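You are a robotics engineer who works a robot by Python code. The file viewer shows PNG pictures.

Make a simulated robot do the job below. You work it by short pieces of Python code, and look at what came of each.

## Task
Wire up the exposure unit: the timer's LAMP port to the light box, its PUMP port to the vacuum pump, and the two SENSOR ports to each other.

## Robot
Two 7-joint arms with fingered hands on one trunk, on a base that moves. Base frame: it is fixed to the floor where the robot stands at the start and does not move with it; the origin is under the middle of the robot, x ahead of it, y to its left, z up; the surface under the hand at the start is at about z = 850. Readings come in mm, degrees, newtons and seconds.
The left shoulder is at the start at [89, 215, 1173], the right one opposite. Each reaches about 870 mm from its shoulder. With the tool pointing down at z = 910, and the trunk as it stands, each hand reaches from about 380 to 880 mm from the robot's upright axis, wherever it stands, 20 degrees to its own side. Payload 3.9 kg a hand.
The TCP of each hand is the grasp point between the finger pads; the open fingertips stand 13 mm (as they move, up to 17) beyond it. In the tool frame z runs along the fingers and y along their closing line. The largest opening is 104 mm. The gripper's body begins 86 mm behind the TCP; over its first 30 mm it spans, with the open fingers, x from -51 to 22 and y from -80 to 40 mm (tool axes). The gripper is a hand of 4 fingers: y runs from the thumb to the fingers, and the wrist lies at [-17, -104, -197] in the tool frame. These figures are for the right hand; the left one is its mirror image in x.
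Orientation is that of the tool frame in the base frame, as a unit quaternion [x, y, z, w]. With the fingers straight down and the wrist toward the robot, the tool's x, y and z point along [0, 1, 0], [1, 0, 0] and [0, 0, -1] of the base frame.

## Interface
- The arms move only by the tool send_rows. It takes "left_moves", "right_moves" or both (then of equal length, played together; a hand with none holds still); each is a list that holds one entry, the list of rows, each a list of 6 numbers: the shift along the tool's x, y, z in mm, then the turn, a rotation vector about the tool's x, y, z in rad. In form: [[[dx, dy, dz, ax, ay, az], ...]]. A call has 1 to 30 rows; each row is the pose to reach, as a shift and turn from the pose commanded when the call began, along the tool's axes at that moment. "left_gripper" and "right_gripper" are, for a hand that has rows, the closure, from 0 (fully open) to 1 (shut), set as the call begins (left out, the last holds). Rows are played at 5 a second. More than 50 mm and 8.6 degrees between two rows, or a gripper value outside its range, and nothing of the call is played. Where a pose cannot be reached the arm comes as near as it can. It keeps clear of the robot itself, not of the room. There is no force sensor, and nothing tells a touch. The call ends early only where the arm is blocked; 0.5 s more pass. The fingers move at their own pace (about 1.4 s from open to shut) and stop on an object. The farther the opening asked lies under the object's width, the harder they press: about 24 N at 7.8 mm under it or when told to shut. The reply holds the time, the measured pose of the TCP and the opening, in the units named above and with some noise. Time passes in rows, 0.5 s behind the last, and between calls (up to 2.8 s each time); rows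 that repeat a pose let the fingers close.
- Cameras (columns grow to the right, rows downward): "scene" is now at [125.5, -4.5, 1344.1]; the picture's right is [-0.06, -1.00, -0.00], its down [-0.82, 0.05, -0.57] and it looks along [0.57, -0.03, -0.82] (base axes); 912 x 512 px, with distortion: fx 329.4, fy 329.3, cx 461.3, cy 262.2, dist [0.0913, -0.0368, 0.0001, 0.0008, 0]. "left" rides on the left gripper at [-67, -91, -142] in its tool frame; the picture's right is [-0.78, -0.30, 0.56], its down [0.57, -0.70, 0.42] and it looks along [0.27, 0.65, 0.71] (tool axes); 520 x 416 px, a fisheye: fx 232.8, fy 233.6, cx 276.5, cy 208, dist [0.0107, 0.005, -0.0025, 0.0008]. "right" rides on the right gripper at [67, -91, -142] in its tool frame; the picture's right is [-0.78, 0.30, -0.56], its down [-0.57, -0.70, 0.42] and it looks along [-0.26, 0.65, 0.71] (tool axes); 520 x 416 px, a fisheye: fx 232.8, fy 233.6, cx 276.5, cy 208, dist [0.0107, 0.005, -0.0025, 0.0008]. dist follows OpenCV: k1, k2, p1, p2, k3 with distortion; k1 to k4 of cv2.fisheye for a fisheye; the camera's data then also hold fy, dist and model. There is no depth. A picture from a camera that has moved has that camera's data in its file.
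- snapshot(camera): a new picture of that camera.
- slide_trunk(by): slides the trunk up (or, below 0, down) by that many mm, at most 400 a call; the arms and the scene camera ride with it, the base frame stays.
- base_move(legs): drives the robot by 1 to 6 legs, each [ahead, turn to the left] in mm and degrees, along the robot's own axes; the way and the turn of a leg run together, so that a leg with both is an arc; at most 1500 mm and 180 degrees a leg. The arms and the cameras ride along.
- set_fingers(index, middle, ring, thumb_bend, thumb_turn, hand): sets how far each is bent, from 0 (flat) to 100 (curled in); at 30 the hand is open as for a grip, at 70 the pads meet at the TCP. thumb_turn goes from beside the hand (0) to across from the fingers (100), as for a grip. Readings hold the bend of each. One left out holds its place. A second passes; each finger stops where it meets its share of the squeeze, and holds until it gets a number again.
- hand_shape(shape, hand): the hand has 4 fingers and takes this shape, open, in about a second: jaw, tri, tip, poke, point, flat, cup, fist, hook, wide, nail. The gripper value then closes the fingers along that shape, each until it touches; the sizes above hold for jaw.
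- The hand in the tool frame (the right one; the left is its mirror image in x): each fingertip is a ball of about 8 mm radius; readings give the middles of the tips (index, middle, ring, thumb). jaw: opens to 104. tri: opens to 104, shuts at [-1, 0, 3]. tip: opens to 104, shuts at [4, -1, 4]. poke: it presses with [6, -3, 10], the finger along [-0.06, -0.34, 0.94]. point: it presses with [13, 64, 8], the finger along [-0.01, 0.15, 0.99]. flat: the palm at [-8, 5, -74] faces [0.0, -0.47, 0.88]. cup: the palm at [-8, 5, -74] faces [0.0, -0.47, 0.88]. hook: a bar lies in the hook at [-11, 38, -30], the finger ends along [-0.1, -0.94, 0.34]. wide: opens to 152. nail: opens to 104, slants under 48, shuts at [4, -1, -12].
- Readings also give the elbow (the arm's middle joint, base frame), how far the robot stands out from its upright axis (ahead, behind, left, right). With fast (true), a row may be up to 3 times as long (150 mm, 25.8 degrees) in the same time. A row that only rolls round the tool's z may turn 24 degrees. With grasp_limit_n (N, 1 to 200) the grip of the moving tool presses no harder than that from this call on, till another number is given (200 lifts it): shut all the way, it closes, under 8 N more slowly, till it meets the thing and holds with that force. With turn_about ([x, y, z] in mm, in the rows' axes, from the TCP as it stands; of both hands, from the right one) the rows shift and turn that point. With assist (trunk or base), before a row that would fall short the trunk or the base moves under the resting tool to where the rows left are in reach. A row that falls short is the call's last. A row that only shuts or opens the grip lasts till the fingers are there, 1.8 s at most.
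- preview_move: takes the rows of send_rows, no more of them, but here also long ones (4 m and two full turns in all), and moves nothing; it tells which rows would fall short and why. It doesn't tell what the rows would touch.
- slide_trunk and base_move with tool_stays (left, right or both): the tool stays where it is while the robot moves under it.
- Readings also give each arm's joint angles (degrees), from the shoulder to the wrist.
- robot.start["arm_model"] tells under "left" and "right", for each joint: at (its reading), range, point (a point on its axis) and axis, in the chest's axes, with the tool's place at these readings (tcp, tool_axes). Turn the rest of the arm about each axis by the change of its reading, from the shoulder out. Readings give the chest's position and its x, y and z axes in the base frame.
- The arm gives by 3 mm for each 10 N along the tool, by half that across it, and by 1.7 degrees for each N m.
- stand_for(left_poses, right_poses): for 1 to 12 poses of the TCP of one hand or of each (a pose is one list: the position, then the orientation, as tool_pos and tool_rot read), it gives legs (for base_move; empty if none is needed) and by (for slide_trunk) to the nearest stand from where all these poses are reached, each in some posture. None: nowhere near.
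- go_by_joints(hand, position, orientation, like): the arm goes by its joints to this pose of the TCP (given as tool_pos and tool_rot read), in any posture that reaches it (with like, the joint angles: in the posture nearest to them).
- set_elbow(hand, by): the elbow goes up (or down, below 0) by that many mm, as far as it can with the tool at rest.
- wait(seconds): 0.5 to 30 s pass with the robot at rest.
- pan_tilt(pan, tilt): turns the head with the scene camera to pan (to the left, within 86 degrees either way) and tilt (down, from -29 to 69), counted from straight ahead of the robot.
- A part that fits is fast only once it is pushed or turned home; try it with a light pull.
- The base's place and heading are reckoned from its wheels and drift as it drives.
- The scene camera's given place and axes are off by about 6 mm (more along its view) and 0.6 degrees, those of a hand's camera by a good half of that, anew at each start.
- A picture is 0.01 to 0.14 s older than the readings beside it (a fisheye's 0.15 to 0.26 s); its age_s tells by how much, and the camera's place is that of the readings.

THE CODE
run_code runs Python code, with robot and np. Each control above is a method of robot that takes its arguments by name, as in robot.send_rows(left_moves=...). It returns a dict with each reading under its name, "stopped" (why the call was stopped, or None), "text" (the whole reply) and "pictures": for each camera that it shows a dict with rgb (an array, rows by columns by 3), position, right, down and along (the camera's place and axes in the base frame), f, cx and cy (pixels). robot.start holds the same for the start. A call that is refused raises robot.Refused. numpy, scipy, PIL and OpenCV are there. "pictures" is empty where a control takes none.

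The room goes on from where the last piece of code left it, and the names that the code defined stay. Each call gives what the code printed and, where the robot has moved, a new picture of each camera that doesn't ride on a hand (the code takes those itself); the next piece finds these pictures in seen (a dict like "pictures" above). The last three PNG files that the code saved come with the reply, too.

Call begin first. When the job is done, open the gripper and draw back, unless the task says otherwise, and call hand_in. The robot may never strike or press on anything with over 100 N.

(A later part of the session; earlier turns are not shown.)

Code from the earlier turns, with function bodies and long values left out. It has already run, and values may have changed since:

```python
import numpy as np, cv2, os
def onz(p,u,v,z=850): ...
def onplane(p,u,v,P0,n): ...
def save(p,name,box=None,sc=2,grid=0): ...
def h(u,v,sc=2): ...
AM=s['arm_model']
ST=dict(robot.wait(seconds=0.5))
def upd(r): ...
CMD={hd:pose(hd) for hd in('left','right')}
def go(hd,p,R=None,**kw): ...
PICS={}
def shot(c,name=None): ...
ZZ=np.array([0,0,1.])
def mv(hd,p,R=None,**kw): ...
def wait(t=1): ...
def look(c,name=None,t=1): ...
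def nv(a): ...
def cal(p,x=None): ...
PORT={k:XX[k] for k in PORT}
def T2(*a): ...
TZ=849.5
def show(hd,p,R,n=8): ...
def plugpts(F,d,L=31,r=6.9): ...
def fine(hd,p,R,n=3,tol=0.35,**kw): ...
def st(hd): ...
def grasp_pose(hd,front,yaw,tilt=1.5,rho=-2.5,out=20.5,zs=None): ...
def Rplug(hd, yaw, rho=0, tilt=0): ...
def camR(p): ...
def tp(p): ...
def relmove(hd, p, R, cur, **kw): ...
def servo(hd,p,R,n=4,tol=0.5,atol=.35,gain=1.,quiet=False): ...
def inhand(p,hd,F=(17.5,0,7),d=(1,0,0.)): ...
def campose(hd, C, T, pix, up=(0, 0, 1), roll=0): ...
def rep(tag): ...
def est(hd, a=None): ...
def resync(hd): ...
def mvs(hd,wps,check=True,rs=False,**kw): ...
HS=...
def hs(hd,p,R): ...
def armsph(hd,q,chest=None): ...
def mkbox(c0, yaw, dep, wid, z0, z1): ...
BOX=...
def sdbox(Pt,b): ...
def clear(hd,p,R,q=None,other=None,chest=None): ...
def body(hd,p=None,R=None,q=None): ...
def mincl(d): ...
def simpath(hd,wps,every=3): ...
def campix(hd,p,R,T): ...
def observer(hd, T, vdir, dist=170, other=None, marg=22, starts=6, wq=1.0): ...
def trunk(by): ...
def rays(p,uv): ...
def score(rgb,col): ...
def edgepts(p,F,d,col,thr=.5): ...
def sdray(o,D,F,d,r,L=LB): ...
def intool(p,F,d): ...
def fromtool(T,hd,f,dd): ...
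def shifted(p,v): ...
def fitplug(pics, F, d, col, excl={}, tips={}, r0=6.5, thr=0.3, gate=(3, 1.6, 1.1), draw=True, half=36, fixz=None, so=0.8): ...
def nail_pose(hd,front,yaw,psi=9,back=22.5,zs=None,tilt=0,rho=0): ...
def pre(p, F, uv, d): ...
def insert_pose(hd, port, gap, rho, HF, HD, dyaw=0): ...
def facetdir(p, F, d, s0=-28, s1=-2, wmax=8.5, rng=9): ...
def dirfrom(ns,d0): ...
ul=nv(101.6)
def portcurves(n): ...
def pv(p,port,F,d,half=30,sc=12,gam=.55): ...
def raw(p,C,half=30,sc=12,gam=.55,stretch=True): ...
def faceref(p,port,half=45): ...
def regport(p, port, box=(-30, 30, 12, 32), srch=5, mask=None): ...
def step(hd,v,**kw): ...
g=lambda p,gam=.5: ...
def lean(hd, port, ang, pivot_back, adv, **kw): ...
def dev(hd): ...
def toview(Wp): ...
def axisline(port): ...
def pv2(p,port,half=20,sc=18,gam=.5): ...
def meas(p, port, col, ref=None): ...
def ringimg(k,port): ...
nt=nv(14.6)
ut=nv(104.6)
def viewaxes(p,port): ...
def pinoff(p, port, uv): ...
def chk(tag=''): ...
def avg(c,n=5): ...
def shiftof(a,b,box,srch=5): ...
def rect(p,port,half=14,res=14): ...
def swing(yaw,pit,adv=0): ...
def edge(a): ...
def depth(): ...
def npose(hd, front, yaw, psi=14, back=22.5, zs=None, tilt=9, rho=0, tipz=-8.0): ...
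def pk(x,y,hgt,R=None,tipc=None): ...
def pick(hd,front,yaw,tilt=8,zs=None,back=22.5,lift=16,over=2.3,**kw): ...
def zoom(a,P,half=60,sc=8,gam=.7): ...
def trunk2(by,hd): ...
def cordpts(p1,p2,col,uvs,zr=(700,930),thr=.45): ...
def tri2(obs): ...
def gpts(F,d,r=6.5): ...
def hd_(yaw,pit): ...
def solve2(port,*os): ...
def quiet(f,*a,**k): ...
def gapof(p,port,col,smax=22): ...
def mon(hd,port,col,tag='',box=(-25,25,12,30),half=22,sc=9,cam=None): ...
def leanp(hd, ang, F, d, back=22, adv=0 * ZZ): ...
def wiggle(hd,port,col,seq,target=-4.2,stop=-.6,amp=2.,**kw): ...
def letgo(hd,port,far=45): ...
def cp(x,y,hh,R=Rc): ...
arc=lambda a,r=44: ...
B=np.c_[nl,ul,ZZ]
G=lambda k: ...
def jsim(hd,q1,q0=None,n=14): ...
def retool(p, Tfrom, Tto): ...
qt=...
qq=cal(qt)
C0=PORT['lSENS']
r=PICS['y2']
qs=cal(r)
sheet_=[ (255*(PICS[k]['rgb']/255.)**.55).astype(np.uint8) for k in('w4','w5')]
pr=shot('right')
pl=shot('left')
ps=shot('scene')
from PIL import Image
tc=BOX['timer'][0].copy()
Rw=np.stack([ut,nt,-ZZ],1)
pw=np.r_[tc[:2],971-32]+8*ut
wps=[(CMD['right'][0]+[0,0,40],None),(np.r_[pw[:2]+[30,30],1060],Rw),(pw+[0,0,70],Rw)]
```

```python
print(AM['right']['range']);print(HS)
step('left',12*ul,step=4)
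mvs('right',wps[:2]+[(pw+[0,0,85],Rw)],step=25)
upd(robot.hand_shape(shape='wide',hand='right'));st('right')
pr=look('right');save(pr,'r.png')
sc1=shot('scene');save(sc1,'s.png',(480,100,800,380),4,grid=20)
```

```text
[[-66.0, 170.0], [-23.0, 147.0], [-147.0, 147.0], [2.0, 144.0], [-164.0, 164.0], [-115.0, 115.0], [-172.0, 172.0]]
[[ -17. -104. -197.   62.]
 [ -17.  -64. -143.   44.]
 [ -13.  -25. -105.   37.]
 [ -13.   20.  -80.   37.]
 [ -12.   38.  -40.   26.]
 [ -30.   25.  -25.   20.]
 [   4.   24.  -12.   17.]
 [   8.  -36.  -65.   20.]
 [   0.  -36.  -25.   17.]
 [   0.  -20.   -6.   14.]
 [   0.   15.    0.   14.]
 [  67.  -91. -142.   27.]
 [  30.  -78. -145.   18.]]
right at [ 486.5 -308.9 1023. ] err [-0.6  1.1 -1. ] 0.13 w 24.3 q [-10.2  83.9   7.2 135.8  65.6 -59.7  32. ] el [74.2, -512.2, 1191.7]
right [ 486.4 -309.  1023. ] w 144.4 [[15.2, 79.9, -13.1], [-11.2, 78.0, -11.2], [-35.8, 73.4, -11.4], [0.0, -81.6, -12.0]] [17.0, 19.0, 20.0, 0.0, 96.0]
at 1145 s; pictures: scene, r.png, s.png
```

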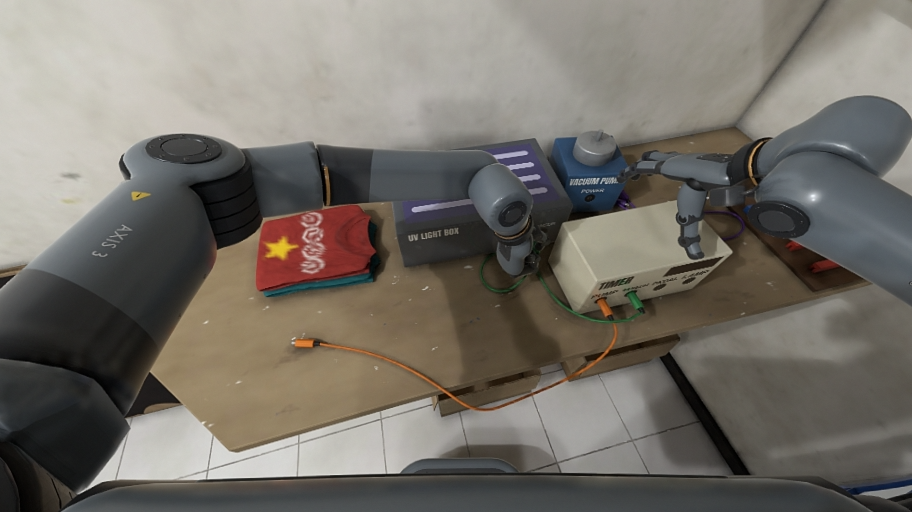

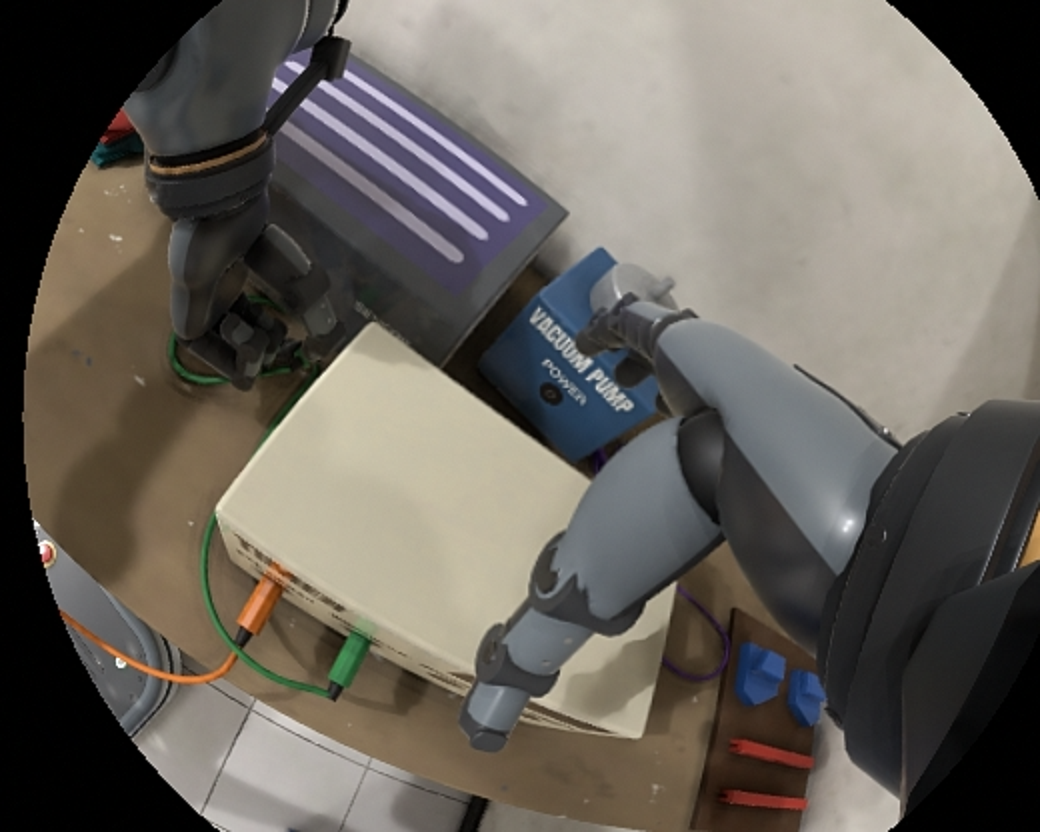

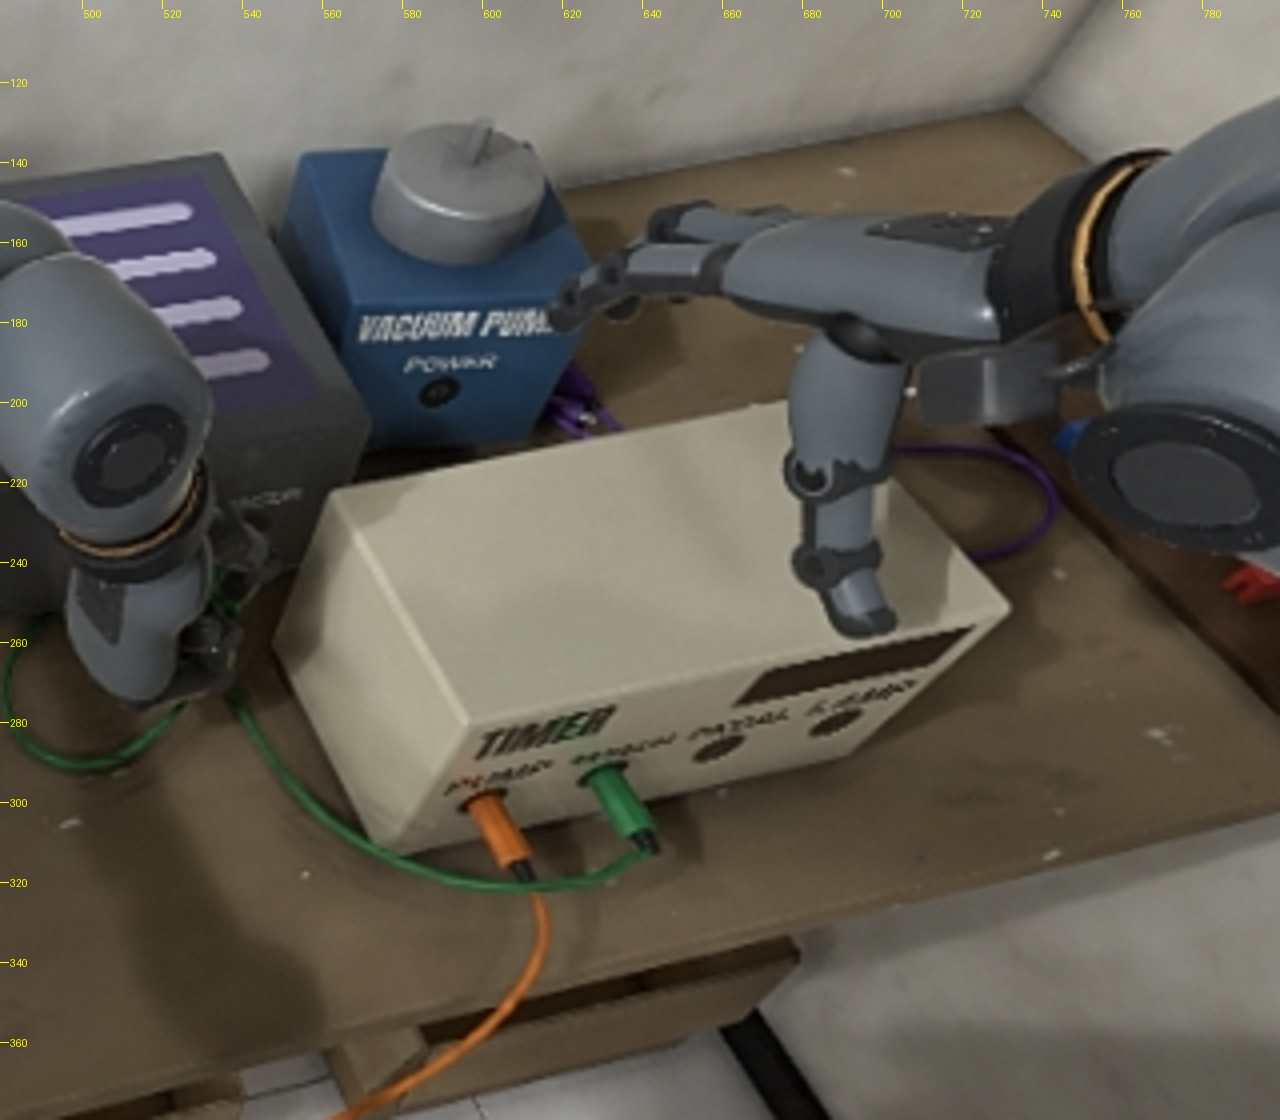

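```python
def tcorn(c=None,n=None):
    c=BOX['timer'][0] if c is None else c;n=nt if n is None else n;u=np.cross(ZZ,n)
    return np.array([np.r_[(c+a*63.5*n+b*120*u)[:2],971] for a,b in[(1,1),(-1,1),(-1,-1),(1,-1),(1,1)]])
K=tcorn()
for p_,pts in((pr,[h(374,321),h(216,512),h(641,737)]),(sc1,[(480+330/4-.5,100+493/4-.5),(480+468/4-.5,100+727/4-.5),(480+1011/4-.5,100+606/4-.5)])):
    for uv in pts:
        X=onz(cal(p_),*uv,971)-tc;print(round(X@nt,1),round(X@ut,1))
mv('right',pw+[0,0,40],step=10)
mv('right',pw+[0,0,14],step=5);wait(.6);print(dev('right'));st('right')
pr=shot('right');save(pr,'r.png')
sc1=shot('scene');save(sc1,'s.png',(480,100,800,380),4,grid=20)
```

```text
65.8 118.4
-61.8 119.7
-64.9 -115.1
67.1 120.0
-60.3 121.1
-62.1 -116.5
right at [ 486.3 -309.9  977.8] err [-0.8  0.1 -1.2] 0.13 w 151.4 q [ -9.9  82.7  -1.6 134.3  57.9 -54.5  33.4] el [75.1, -513.8, 1179.7]
right at [ 487.  -308.   957.4] err [-0.1  2.   4.4] 0.13 w 152.0 q [ -8.5  81.1  -6.3 132.9  54.4 -53.1  33.4] el [76.8, -512.2, 1167.9]
(array([0.3, 1.4, 3.6]), array([-0.1,  0.4,  0. ]))
right [ 487.  -308.1  957.1] w 152.0 [[14.4, 82.9, -15.2], [-10.9, 84.8, -13.4], [-36.2, 82.6, -16.9], [0.0, -83.6, -15.1]] [14.0, 16.0, 13.0, 0.0, 96.0]
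at 1148 s; pictures: scene, r.png, s.png
```

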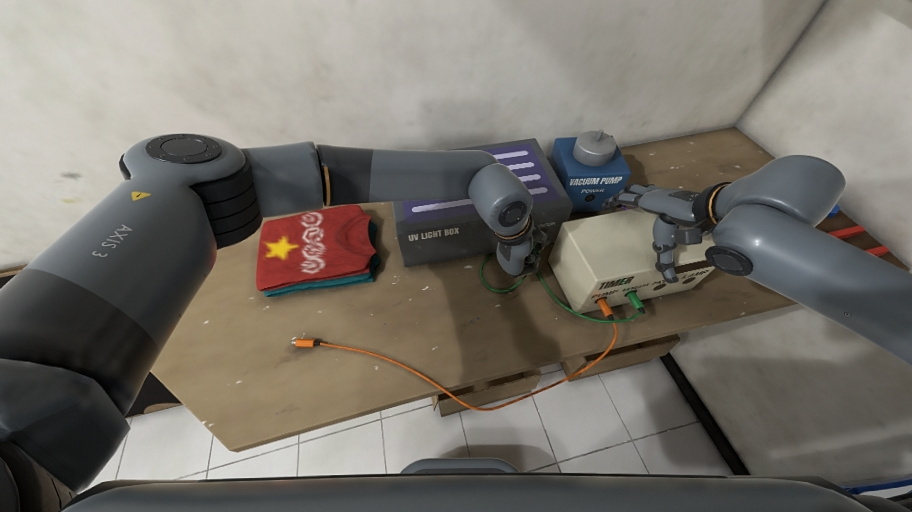

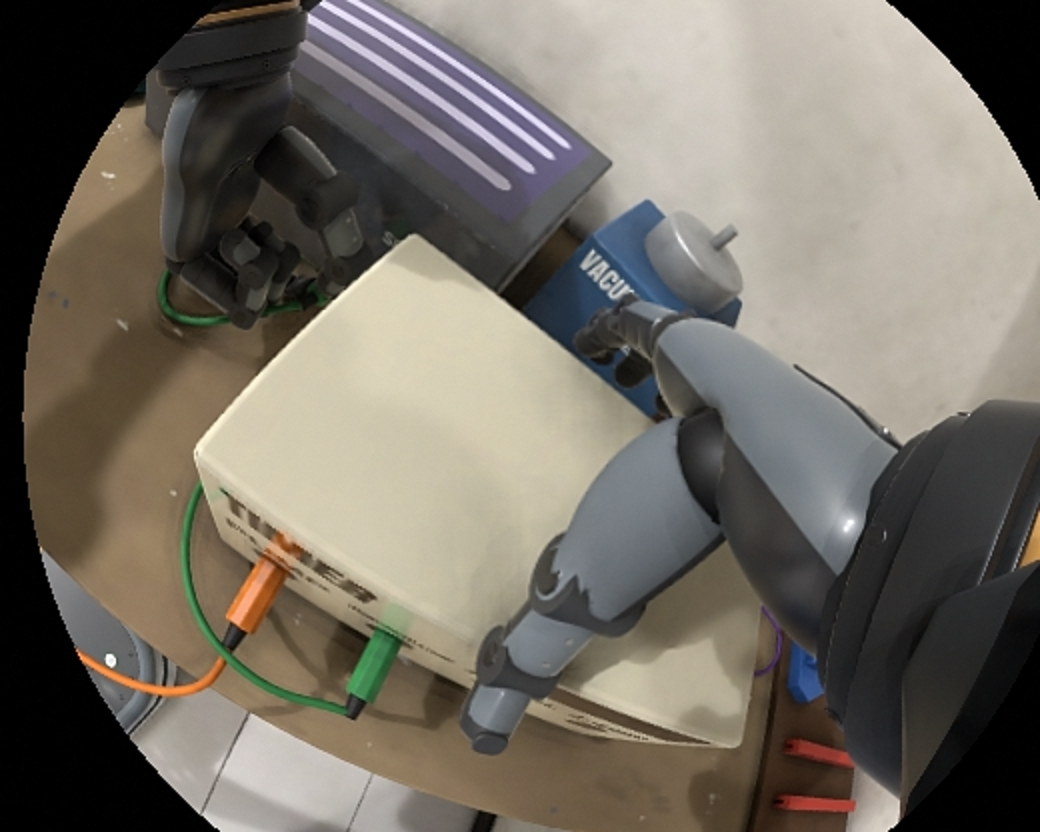

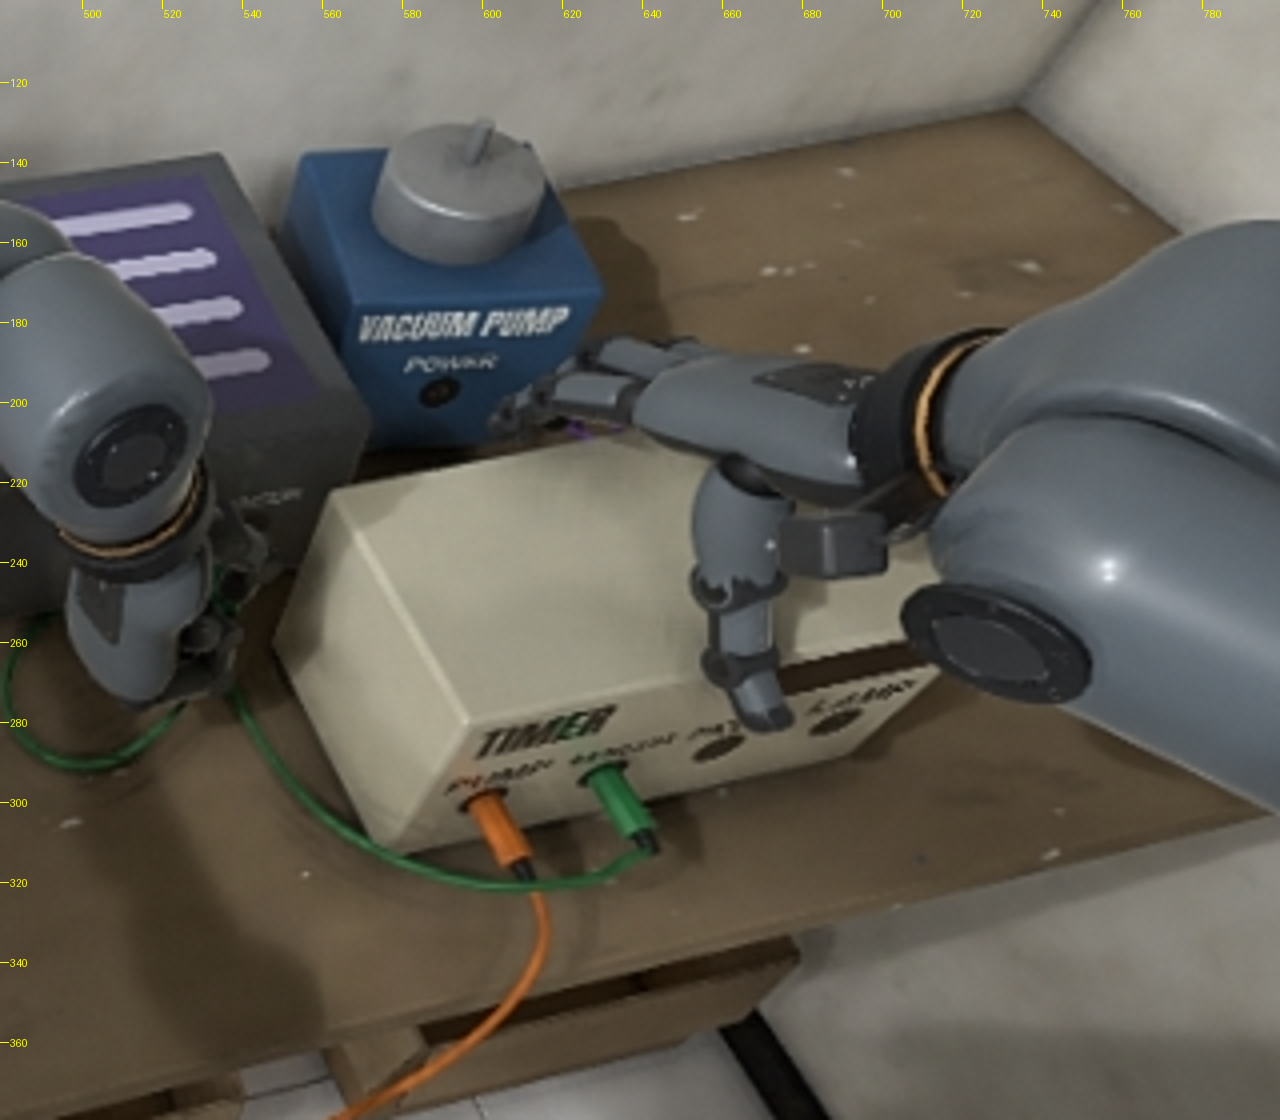

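```python
mv('right',pw+[0,0,75],step=10)
HFn=np.array([24,-7,-7.]);HDn=hd_(14,10)
for rho in(0,15,30,45,55):
    for gap in(13,0):
        p,R=insert_pose('right','pPOW',gap,rho,HFn,HDn);c=clear('right',p,R)
        print(rho,gap,{k:(int(v.argmin()),round(v.min())) for k,v in c.items() if v.min()<30})
    show('right',p,R,6)
```

```text
right at [ 486.6 -309.5 1014.4] err [-0.5  0.5  0.4] 0.13 w 151.6 q [-10.1  84.4   5.3 135.3  64.4 -58.1  32.3] el [74.4, -511.0, 1188.4]
0 13 {'timer': (3, 5), 'light': (2, 21), 'pump': (7, 12), 'cyl': (11, 1), 'table': (10, 23)}
0 0 {'timer': (3, 18), 'light': (2, 22), 'pump': (7, -1), 'cyl': (11, 0), 'table': (10, 23)}
    [  38.   -4.    5.   66.  -39. -102.  104.] el [ 272. -184. 1006.]
    [  77.   49.  -89.   64. -114.   89.  -42.] el [ 343. -358. 1218.]
15 13 {'timer': (3, 2), 'pump': (7, 12), 'cyl': (11, -6), 'table': (10, 19)}
15 0 {'timer': (3, 14), 'pump': (7, -1), 'cyl': (11, -6), 'table': (10, 19)}
    [  39.   32.  -30.   80.   27. -109.  130.] el [ 280. -340. 1047.]
    [  72.   56.  -81.   65. -105.   83.  -50.] el [ 323. -389. 1211.]
    [  41.   -5.   16.   68.  -32. -103.   97.] el [ 282. -179. 1016.]
30 13 {'timer': (3, -1), 'pump': (7, 12), 'cyl': (11, -4), 'table': (10, 17)}
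30 0 {'timer': (3, 12), 'pump': (7, -1), 'cyl': (11, -4), 'table': (10, 17)}
    [ 45.  50. -44.  83.  61. -94. 136.] el [ 279. -403. 1110.]
    [  61.   58.  -65.   62. -100.   81.  -60.] el [ 300. -411. 1180.]
    [ 73.  60. -87.  62. -86.  73. -60.] el [ 310. -406. 1220.]
    [  51.  -12.   57.   82.  134.  102. -115.] el [ 299. -150. 1043.]
    [  48.   -8.   35.   67.  -31. -104.   88.] el [ 301. -164. 1040.]
    [  84.   59. -108.   63.  -72.   65.  -61.] el [ 321. -392. 1256.]
45 13 {'timer': (3, -3), 'pump': (7, 12), 'cyl': (11, -8), 'table': (6, 14)}
45 0 {'timer': (3, 10), 'pump': (7, -1), 'cyl': (11, -8), 'table': (6, 14)}
    [ 45.  54. -43.  79.  77. -87. 130.] el [ 272. -417. 1123.]
    [ 57.  59. -62.  56. -86.  78. -71.] el [ 289. -419. 1167.]
    [ 66.  62. -80.  57. -73.  71. -72.] el [ 296. -419. 1199.]
    [  60.  -10.   75.   77.  133.  104. -123.] el [ 324. -154. 1074.]
    [  61.   -9.   61.   61.  -37. -103.   78.] el [ 331. -156. 1085.]
55 13 {'timer': (3, -4), 'pump': (7, 12), 'cyl': (11, 11), 'table': (4, 8)}
55 0 {'timer': (3, 9), 'pump': (7, -1), 'cyl': (11, 11), 'table': (4, 8)}
    [ 46.  55. -42.  75.  88. -83. 123.] el [ 270. -421. 1127.]
    [ 54.  58. -61.  51. -75.  77. -79.] el [ 285. -420. 1158.]
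    [ 62.  61. -78.  52. -63.  72. -81.] el [ 292. -421. 1183.]
    [ 71.  64. -86.  74. 117. -65. 119.] el [ 296. -422. 1223.]
    [  70.   -5.   81.   54.  -44. -101.   72.] el [ 352. -167. 1121.]
    [ 69.  62. -94.  53. -51.  67. -84.] el [ 298. -418. 1207.]
at 1150 s; pictures: scene
```

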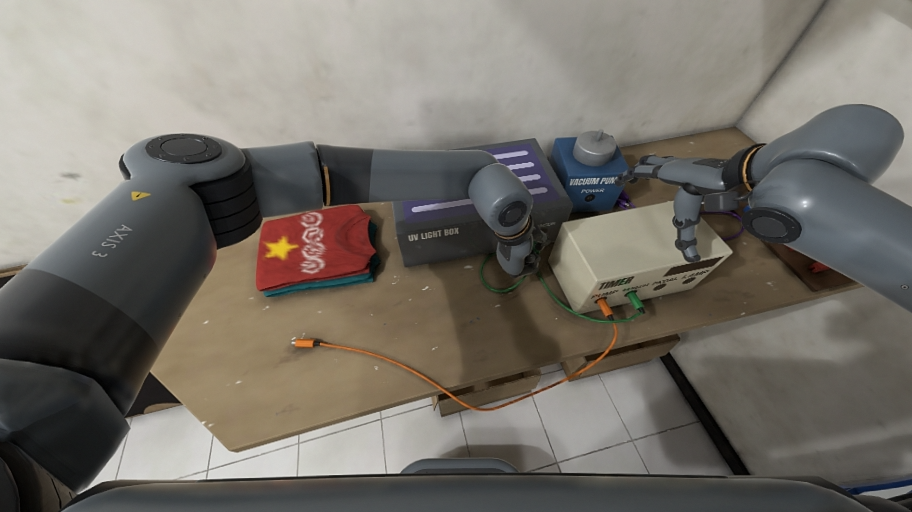

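```python
upd(robot.hand_shape(shape='fist',hand='right'));wait(1);st('right')
pr=look('right');save(pr,'r.png')
cpt=np.array([-42,20,-20.])
def fistpose(gap,lean,rho,dy=0,lat=4,hz=40):
    R=Rplug('right',14.6+dy,rho,-lean);c=np.r_[(tc+(64+gap)*nt+lat*ut)[:2],TZ+hz];return c-R@cpt,R
for lean in(8,12,16):
  for rho in(10,20,30,45,55):
    p,R=fistpose(10,lean,rho);c=clear('right',p,R,other=body('left'))
    print(lean,rho,np.round(p),np.round(R[:,2],2),{k:(int(v.argmin()),round(v.min())) for k,v in c.items() if v.min()<25},np.round(c['timer'][:7]))
```

```text
right [ 486.8 -309.5 1014.1] w 0.1 [[7.5, -4.8, -53.6], [-10.5, -7.0, -56.7], [-30.1, -9.8, -61.2], [21.4, 15.0, -19.5]] [98.0, 100.0, 100.0, 85.0, 83.0]
8 10 [ 591. -262.  868.] [-0.2  0.1 -1. ] {'timer': (5, 3), 'light': (8, -2), 'table': (10, 2)} [62. 28. 14. 11. 17.  3. 38.]
8 20 [ 590. -259.  872.] [-0.2  0.3 -0.9] {'timer': (5, 3), 'light': (8, 0), 'cyl': (11, 22), 'table': (10, 4)} [74. 34. 15. 11. 17.  3. 38.]
8 30 [ 590. -256.  877.] [-0.3  0.4 -0.9] {'timer': (5, 3), 'light': (8, 4), 'pump': (3, 24), 'cyl': (11, -2), 'table': (10, 6)} [80. 38. 15. 11. 17.  3. 38.]
8 45 [ 589. -254.  886.] [-0.3  0.6 -0.7] {'timer': (5, 3), 'light': (8, 13), 'pump': (3, 22), 'cyl': (11, -17), 'table': (6, 10)} [79. 36. 14. 11. 17.  3. 38.]
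8 55 [ 589. -254.  891.] [-0.3  0.8 -0.6] {'timer': (5, 3), 'light': (9, 17), 'pump': (2, 19), 'cyl': (11, -21), 'table': (4, 8)} [70. 32. 14. 11. 17.  3. 38.]
12 10 [ 589. -262.  865.] [-0.2  0.1 -1. ] {'timer': (5, 3), 'light': (8, -3), 'pump': (3, 24), 'table': (10, -1)} [65. 32. 20. 14. 18.  3. 37.]
12 20 [ 588. -258.  870.] [-0.3  0.3 -0.9] {'timer': (5, 3), 'light': (8, -1), 'pump': (3, 22), 'cyl': (11, 24), 'table': (10, 1)} [76. 38. 20. 14. 18.  3. 37.]
12 30 [ 588. -255.  875.] [-0.3  0.4 -0.8] {'timer': (5, 3), 'light': (8, 3), 'pump': (3, 21), 'cyl': (11, 1), 'table': (10, 4)} [83. 41. 20. 14. 18.  3. 37.]
12 45 [ 587. -253.  884.] [-0.4  0.6 -0.7] {'timer': (5, 3), 'light': (8, 11), 'pump': (2, 18), 'cyl': (11, -25), 'table': (6, 8)} [82. 40. 20. 14. 18.  3. 37.]
12 55 [ 587. -252.  890.] [-0.4  0.7 -0.6] {'timer': (5, 3), 'light': (9, 15), 'pump': (2, 14), 'cyl': (11, -26), 'table': (4, 7)} [74. 36. 20. 14. 18.  3. 37.]
16 10 [ 587. -262.  863.] [-0.3  0.1 -0.9] {'timer': (5, 3), 'light': (8, -3), 'pump': (3, 20), 'table': (10, -3)} [68. 36. 25. 18. 19.  3. 36.]
16 20 [ 586. -258.  867.] [-0.3  0.2 -0.9] {'timer': (5, 3), 'light': (8, -2), 'pump': (3, 19), 'table': (10, -1)} [79. 42. 25. 18. 19.  3. 36.]
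16 30 [ 585. -255.  873.] [-0.4  0.4 -0.8] {'timer': (5, 3), 'light': (8, 1), 'pump': (3, 17), 'cyl': (11, 6), 'table': (10, 2)} [85. 45. 25. 18. 19.  3. 36.]
16 45 [ 584. -252.  882.] [-0.4  0.6 -0.7] {'timer': (5, 3), 'light': (8, 9), 'pump': (2, 13), 'cyl': (11, -29), 'table': (6, 6)} [85. 45. 25. 18. 19.  3. 36.]
16 55 [ 584. -251.  888.] [-0.5  0.7 -0.6] {'timer': (5, 3), 'light': (9, 13), 'pump': (2, 9), 'cyl': (11, -32), 'table': (4, 6)} [79. 41. 25. 18. 19.  3. 36.]
at 1154 s; pictures: scene, r.png
```

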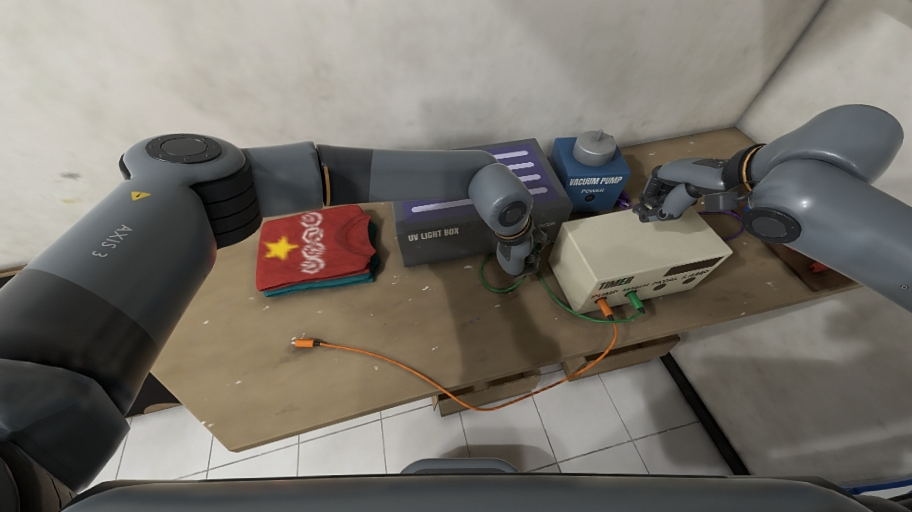

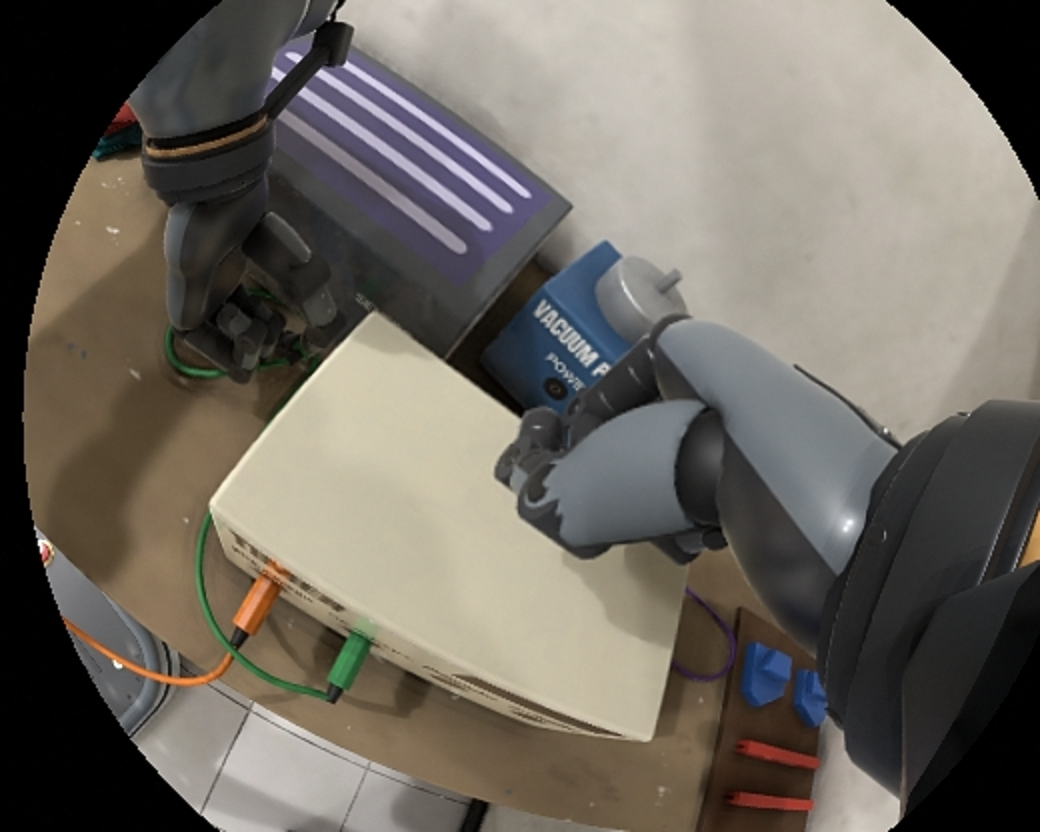

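```python
pf,Rf=fistpose(9,12,21,lat=-5,hz=48);print(pf)
wps=[(np.r_[pf[:2]-45*nt[:2],1030],Rf),(pf+[0,0,150]-10*nt,Rf),(pf+[0,0,110],Rf),(pf,Rf),(pf-35*nt,Rf)]
simpath('right',wps[:4],every=2)
```

```text
[ 589.5 -267.   878.3]
[ 492. -307. 1015.] 0.0 [ -4.  93.  -2. 135.  64. -56.  45.] el [  92. -512. 1232.] ('timer', 10, 29)
[ 502. -302. 1018.] 0.0 [ 16.  90. -19. 133.  62. -69.  61.] el [ 127. -508. 1221.] ('timer', 10, 31)
[ 512. -297. 1021.] 0.0 [ 44.  92. -47. 131.  66. -76.  77.] el [ 164. -499. 1253.] ('timer', 10, 32)
[ 521. -292. 1023.] 0.0 [ 74.  90. -77. 126.  73. -80.  92.] el [ 200. -481. 1289.] ('timer', 10, 34)
[ 531. -286. 1026.] 0.0 [ 88.  84. -89. 119.  82. -85. 103.] el [ 231. -461. 1308.] ('timer', 10, 36)
[ 541. -281. 1029.] 0.0 [ 96.  78. -97. 111.  92. -89. 113.] el [ 258. -438. 1323.] ('timer', 10, 38)
[ 563. -274. 1029.] 0.0 [  99.   71. -100.  102.   97.  -90.  116.] el [ 283. -415. 1328.] ('timer', 10, 42)
[ 585. -268. 1008.] 0.0 [ 96.  66. -99.  96.  96. -89. 115.] el [ 302. -401. 1314.] ('timer', 10, 38)
[ 590. -267.  961.] 0.0 [ 89.  63. -97.  93.  92. -86. 116.] el [ 312. -398. 1285.] ('timer', 5, 4)
[ 590. -267.  906.] 0.0 [ 81.  60. -94.  91.  86. -84. 117.] el [ 318. -397. 1249.] ('timer', 5, 2)
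[ 590. -267.  878.] 0.0 [ 77.  58. -93.  89.  83. -83. 117.] el [ 320. -394. 1229.] ('timer', 5, 2)
worst ('timer', 5, 2)
at 1154 s; pictures: none, as the robot has not moved
```

```python
mvs('right',wps[:3],step=20,astep=5);wait(.6);D0=dev('right')[0];print(D0)
for z_ in(85,60,40,20,0):
    go('right',pf+[0,0,z_],step=6,verbose=False);wait(.5);d_=dev('right');print(z_,d_[0]-D0,d_[1])
    if np.linalg.norm(d_[0]-D0)>2.2: break
st('right');print(ST['right_joint angles'])
pr=shot('right');save(pr,'r.png')
sc1=avg('scene',3);save(sc1,'s.png',(480,100,800,380),4,grid=20)
```

```text
right at [ 590.  -265.6  988.2] err [ 0.5  1.4 -0.1] 0.26 w 0.1 q [  68.6   61.5  -68.    93.8   78.1 -102.1  114.7] el [302.7, -415.4, 1229.3]
[ 0.7  0.4 -0.5]
85 [ 0.6 -0.2  1.2] [-0.1 -0.   0.1]
60 [-0.9 -1.  -0.5] [-0.1  0.1  0.1]
40 [-2.1 -0.2 -1.1] [-0.1  0.   0.1]
right [ 588.5 -265.5  916.7] w 0.1 [[8.2, -4.8, -54.9], [-10.5, -7.0, -56.7], [-30.1, -9.8, -61.2], [21.4, 15.0, -19.5]] [99.0, 100.0, 100.0, 85.0, 84.0]
[63.3, 57.8, -70.7, 90.7, 72.9, -95.8, 115.2]
at 1165 s; pictures: scene, r.png, s.png
```

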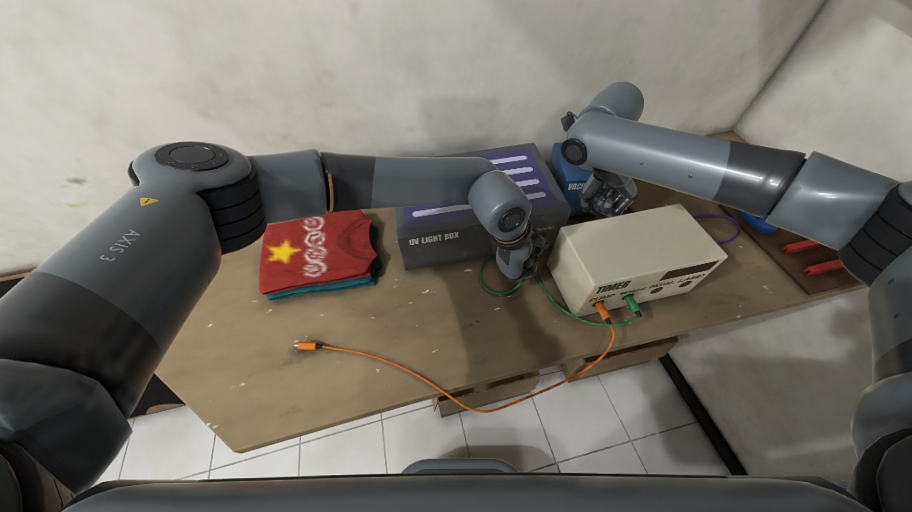

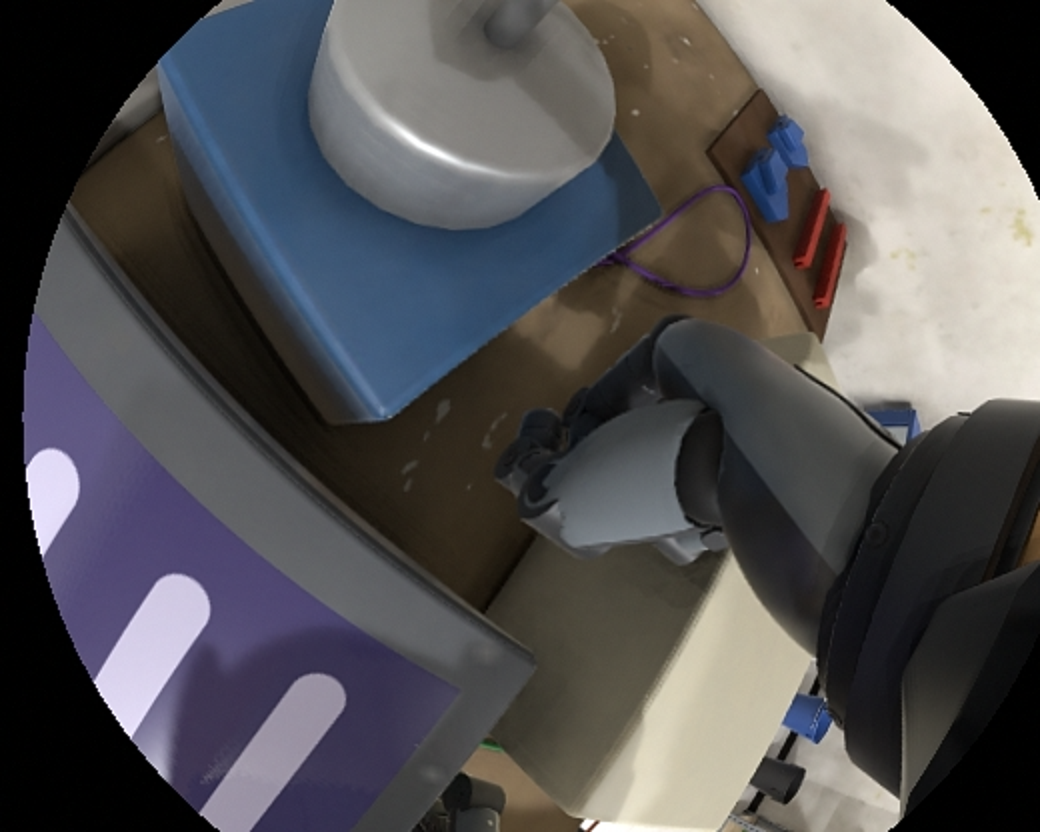

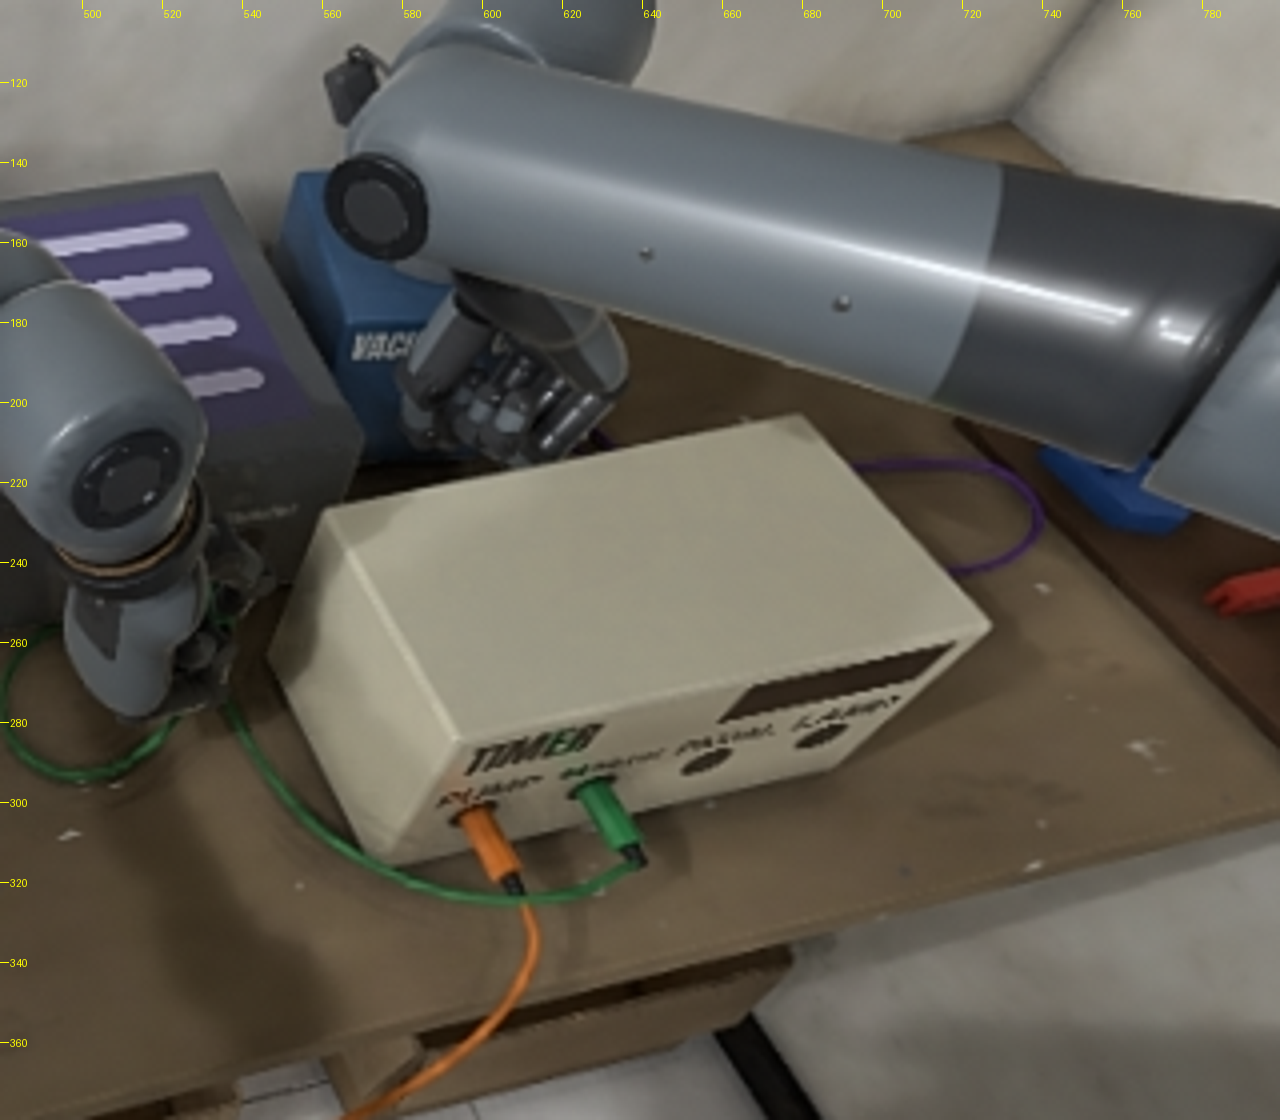

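```python
print(ST['chest'] if 'chest' in ST else [k for k in ST])
for z_ in(20,0):
    go('right',pf+[0,0,z_],step=6,verbose=False);wait(.5);d_=dev('right');print(z_,d_[0]-D0,d_[1])
D0=dev('right')[0]
sA=avg('scene',3)
def tshift(a,b):
    return [shiftof(a,b,bx,8) for bx in((552,216,572,236),(585,274,632,298),(660,258,735,288),(668,196,692,216),(405,228,470,248))]
for k in(6,10,13,16):
    go('right',pf-k*nt,step=1.5,verbose=False);wait(.5);d_=dev('right');s_=avg('scene',2);print(k,'give',round((d_[0]-D0)@nt,1),d_[0]-D0,d_[1],tshift(sA,s_))
    if (d_[0]-D0)@nt>7: break
st('right')
save(s_,'s.png',(480,100,800,380),4,grid=20)
```

```text
['stopped', 'text', 'clock', 'left_tool_pos', 'left_tool_rot', 'left_gripper_width', 'left_shape', 'left_bend', 'left_fingertips', 'left_joint angles', 'left_elbow', 'right_tool_pos', 'right_tool_rot', 'right_gripper_width', 'right_shape', 'right_bend', 'right_fingertips', 'right_joint angles', 'right_elbow', 'trunk travel left (down, up)', 'robot x, y, heading', 'stands out', 'chest position', 'chest axes', 'head pan, tilt', 'pictures', "left joints allow a turn about the tool's z of", 'taken', "right joints allow a turn about the tool's z of", 'right hand out of reach, approached as far as the arm can']
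20 [-1.  -2.1 -1.3] [-0.1  0.1  0.1]
0 [-1.8 -0.1 -0.8] [-0.1  0.   0.1]
6 give 0.7 [ 1.1 -1.5  1.1] [-0.1 -0.   0.1] [(np.float64(-0.17), np.float64(0.5), 0.99), (np.float64(-0.17), np.float64(0.33), 0.97), (np.float64(-0.67), np.float64(0.5), 0.98), (np.float64(5.17), np.float64(1.67), 0.9), (np.float64(0.0), np.float64(0.5), 0.97)]
10 give 1.7 [ 2.1 -1.5  0.8] [-0.1 -0.   0.1] [(np.float64(-0.17), np.float64(0.5), 0.99), (np.float64(-0.17), np.float64(0.33), 0.97), (np.float64(-0.5), np.float64(0.5), 0.98), (np.float64(7.5), np.float64(3.67), 0.86), (np.float64(0.0), np.float64(0.5), 0.97)]
13 give 1.1 [ 1.2 -0.2  0.1] [-0.1 -0.   0.1] [(np.float64(-0.17), np.float64(0.5), 0.99), (np.float64(-0.33), np.float64(0.5), 0.97), (np.float64(-0.83), np.float64(0.67), 0.98), (np.float64(8.0), np.float64(4.83), 0.76), (np.float64(0.17), np.float64(0.5), 0.97)]
16 give 3.0 [ 3.1 -0.   0.7] [-0.1  0.2  0.5] [(np.float64(0.17), np.float64(0.67), 0.99), (np.float64(0.17), np.float64(0.83), 0.99), (np.float64(0.17), np.float64(0.83), 1.0), (np.float64(-8.0), np.float64(0.0), 0.7), (np.float64(0.17), np.float64(0.67), 0.97)]
right [ 576.1 -270.3  878.3] w 0.1 [[8.2, -4.8, -54.9], [-10.5, -7.0, -56.7], [-30.1, -9.8, -61.2], [21.4, 15.0, -19.5]] [99.0, 100.0, 100.0, 85.0, 84.0]
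at 1174 s; pictures: scene, s.png
```

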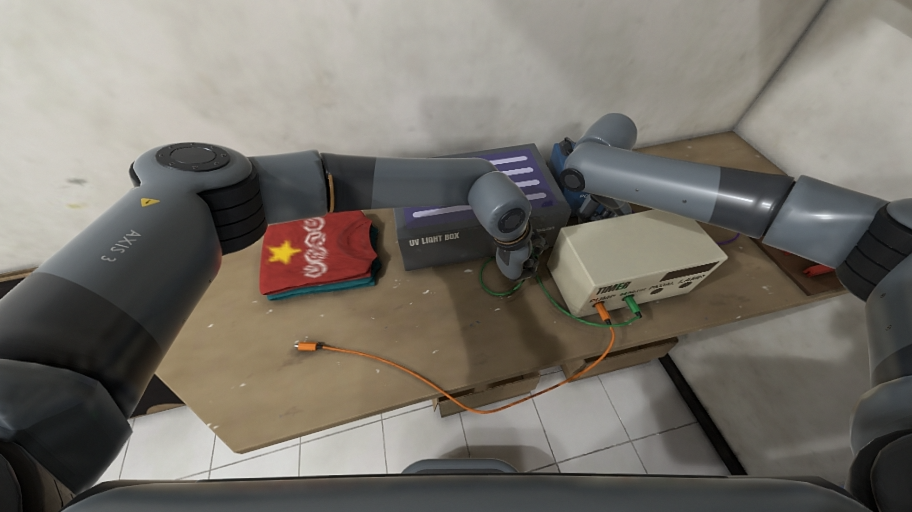

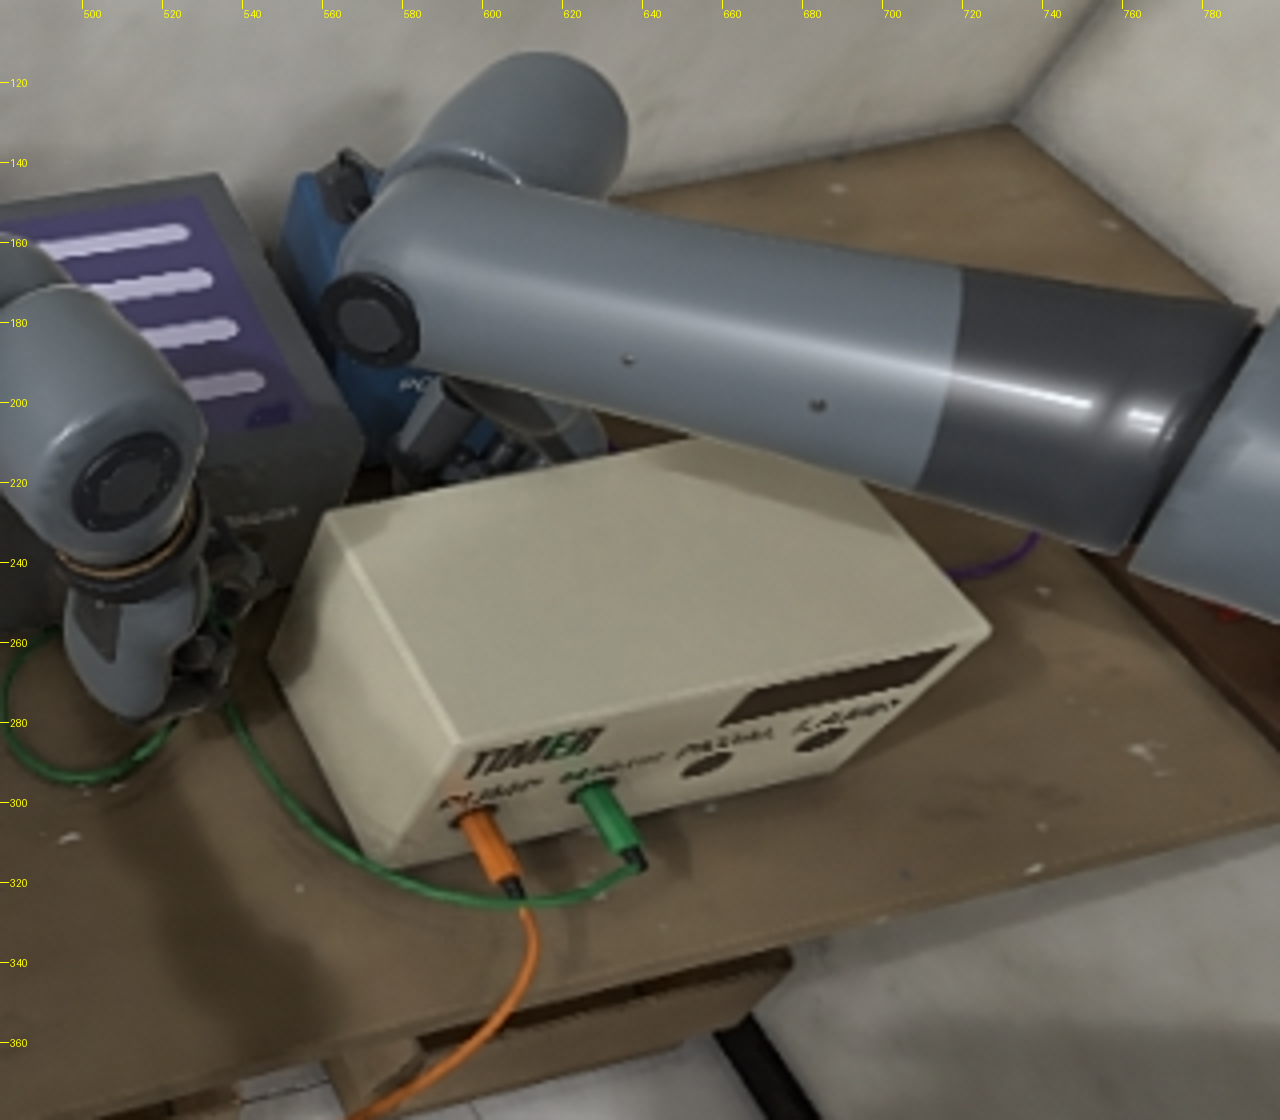

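```python
def tshift(a,b):
    return np.array([shiftof(a,b,bx,14) for bx in((552,220,572,236),(585,274,632,298),(660,258,735,288),(560,302,584,322),(405,228,470,248))],float).round(1).tolist()
for k in(18,20,22,25):
    go('right',pf-k*nt,step=1.,verbose=False);wait(.5);d_=dev('right');s_=avg('scene',2);print(k,'give',round((d_[0]-D0)@nt,1),d_[0]-D0,d_[1],tshift(sA,s_))
    if (d_[0]-D0)@nt>7.5: break
st('right')
save(s_,'s.png',(480,100,800,380),4,grid=20)
```

```text
18 give 4.8 [4.7 1.2 1.1] [-0.1  0.2  0.6] [[0.2, 0.8, 1.0], [0.2, 0.8, 1.0], [0.2, 0.8, 1.0], [0.0, 0.8, 1.0], [0.2, 0.8, 1.0]]
20 give 6.1 [6.  1.3 1.5] [-0.   0.3  0.8] [[0.3, 0.8, 1.0], [0.5, 1.0, 1.0], [0.7, 1.0, 1.0], [0.2, 1.0, 1.0], [0.2, 0.8, 1.0]]
22 give 5.1 [5.1 0.8 1.2] [0.1 0.3 0.7] [[0.8, 1.5, 1.0], [0.8, 2.0, 1.0], [1.2, 2.5, 1.0], [0.5, 1.0, 0.9], [0.0, 0.8, 1.0]]
25 give 5.2 [5.2 0.8 1.8] [0.  0.3 0.8] [[1.7, 2.5, 0.9], [1.5, 3.7, 1.0], [2.7, 4.3, 1.0], [-1.8, -2.7, 0.7], [0.2, 0.8, 1.0]]
right [ 569.4 -271.4  879.4] w 0.1 [[8.2, -4.8, -54.9], [-10.5, -7.0, -56.7], [-30.0, -10.1, -61.3], [21.4, 15.0, -19.5]] [99.0, 100.0, 100.0, 85.0, 84.0]
at 1179 s; pictures: scene, s.png
```

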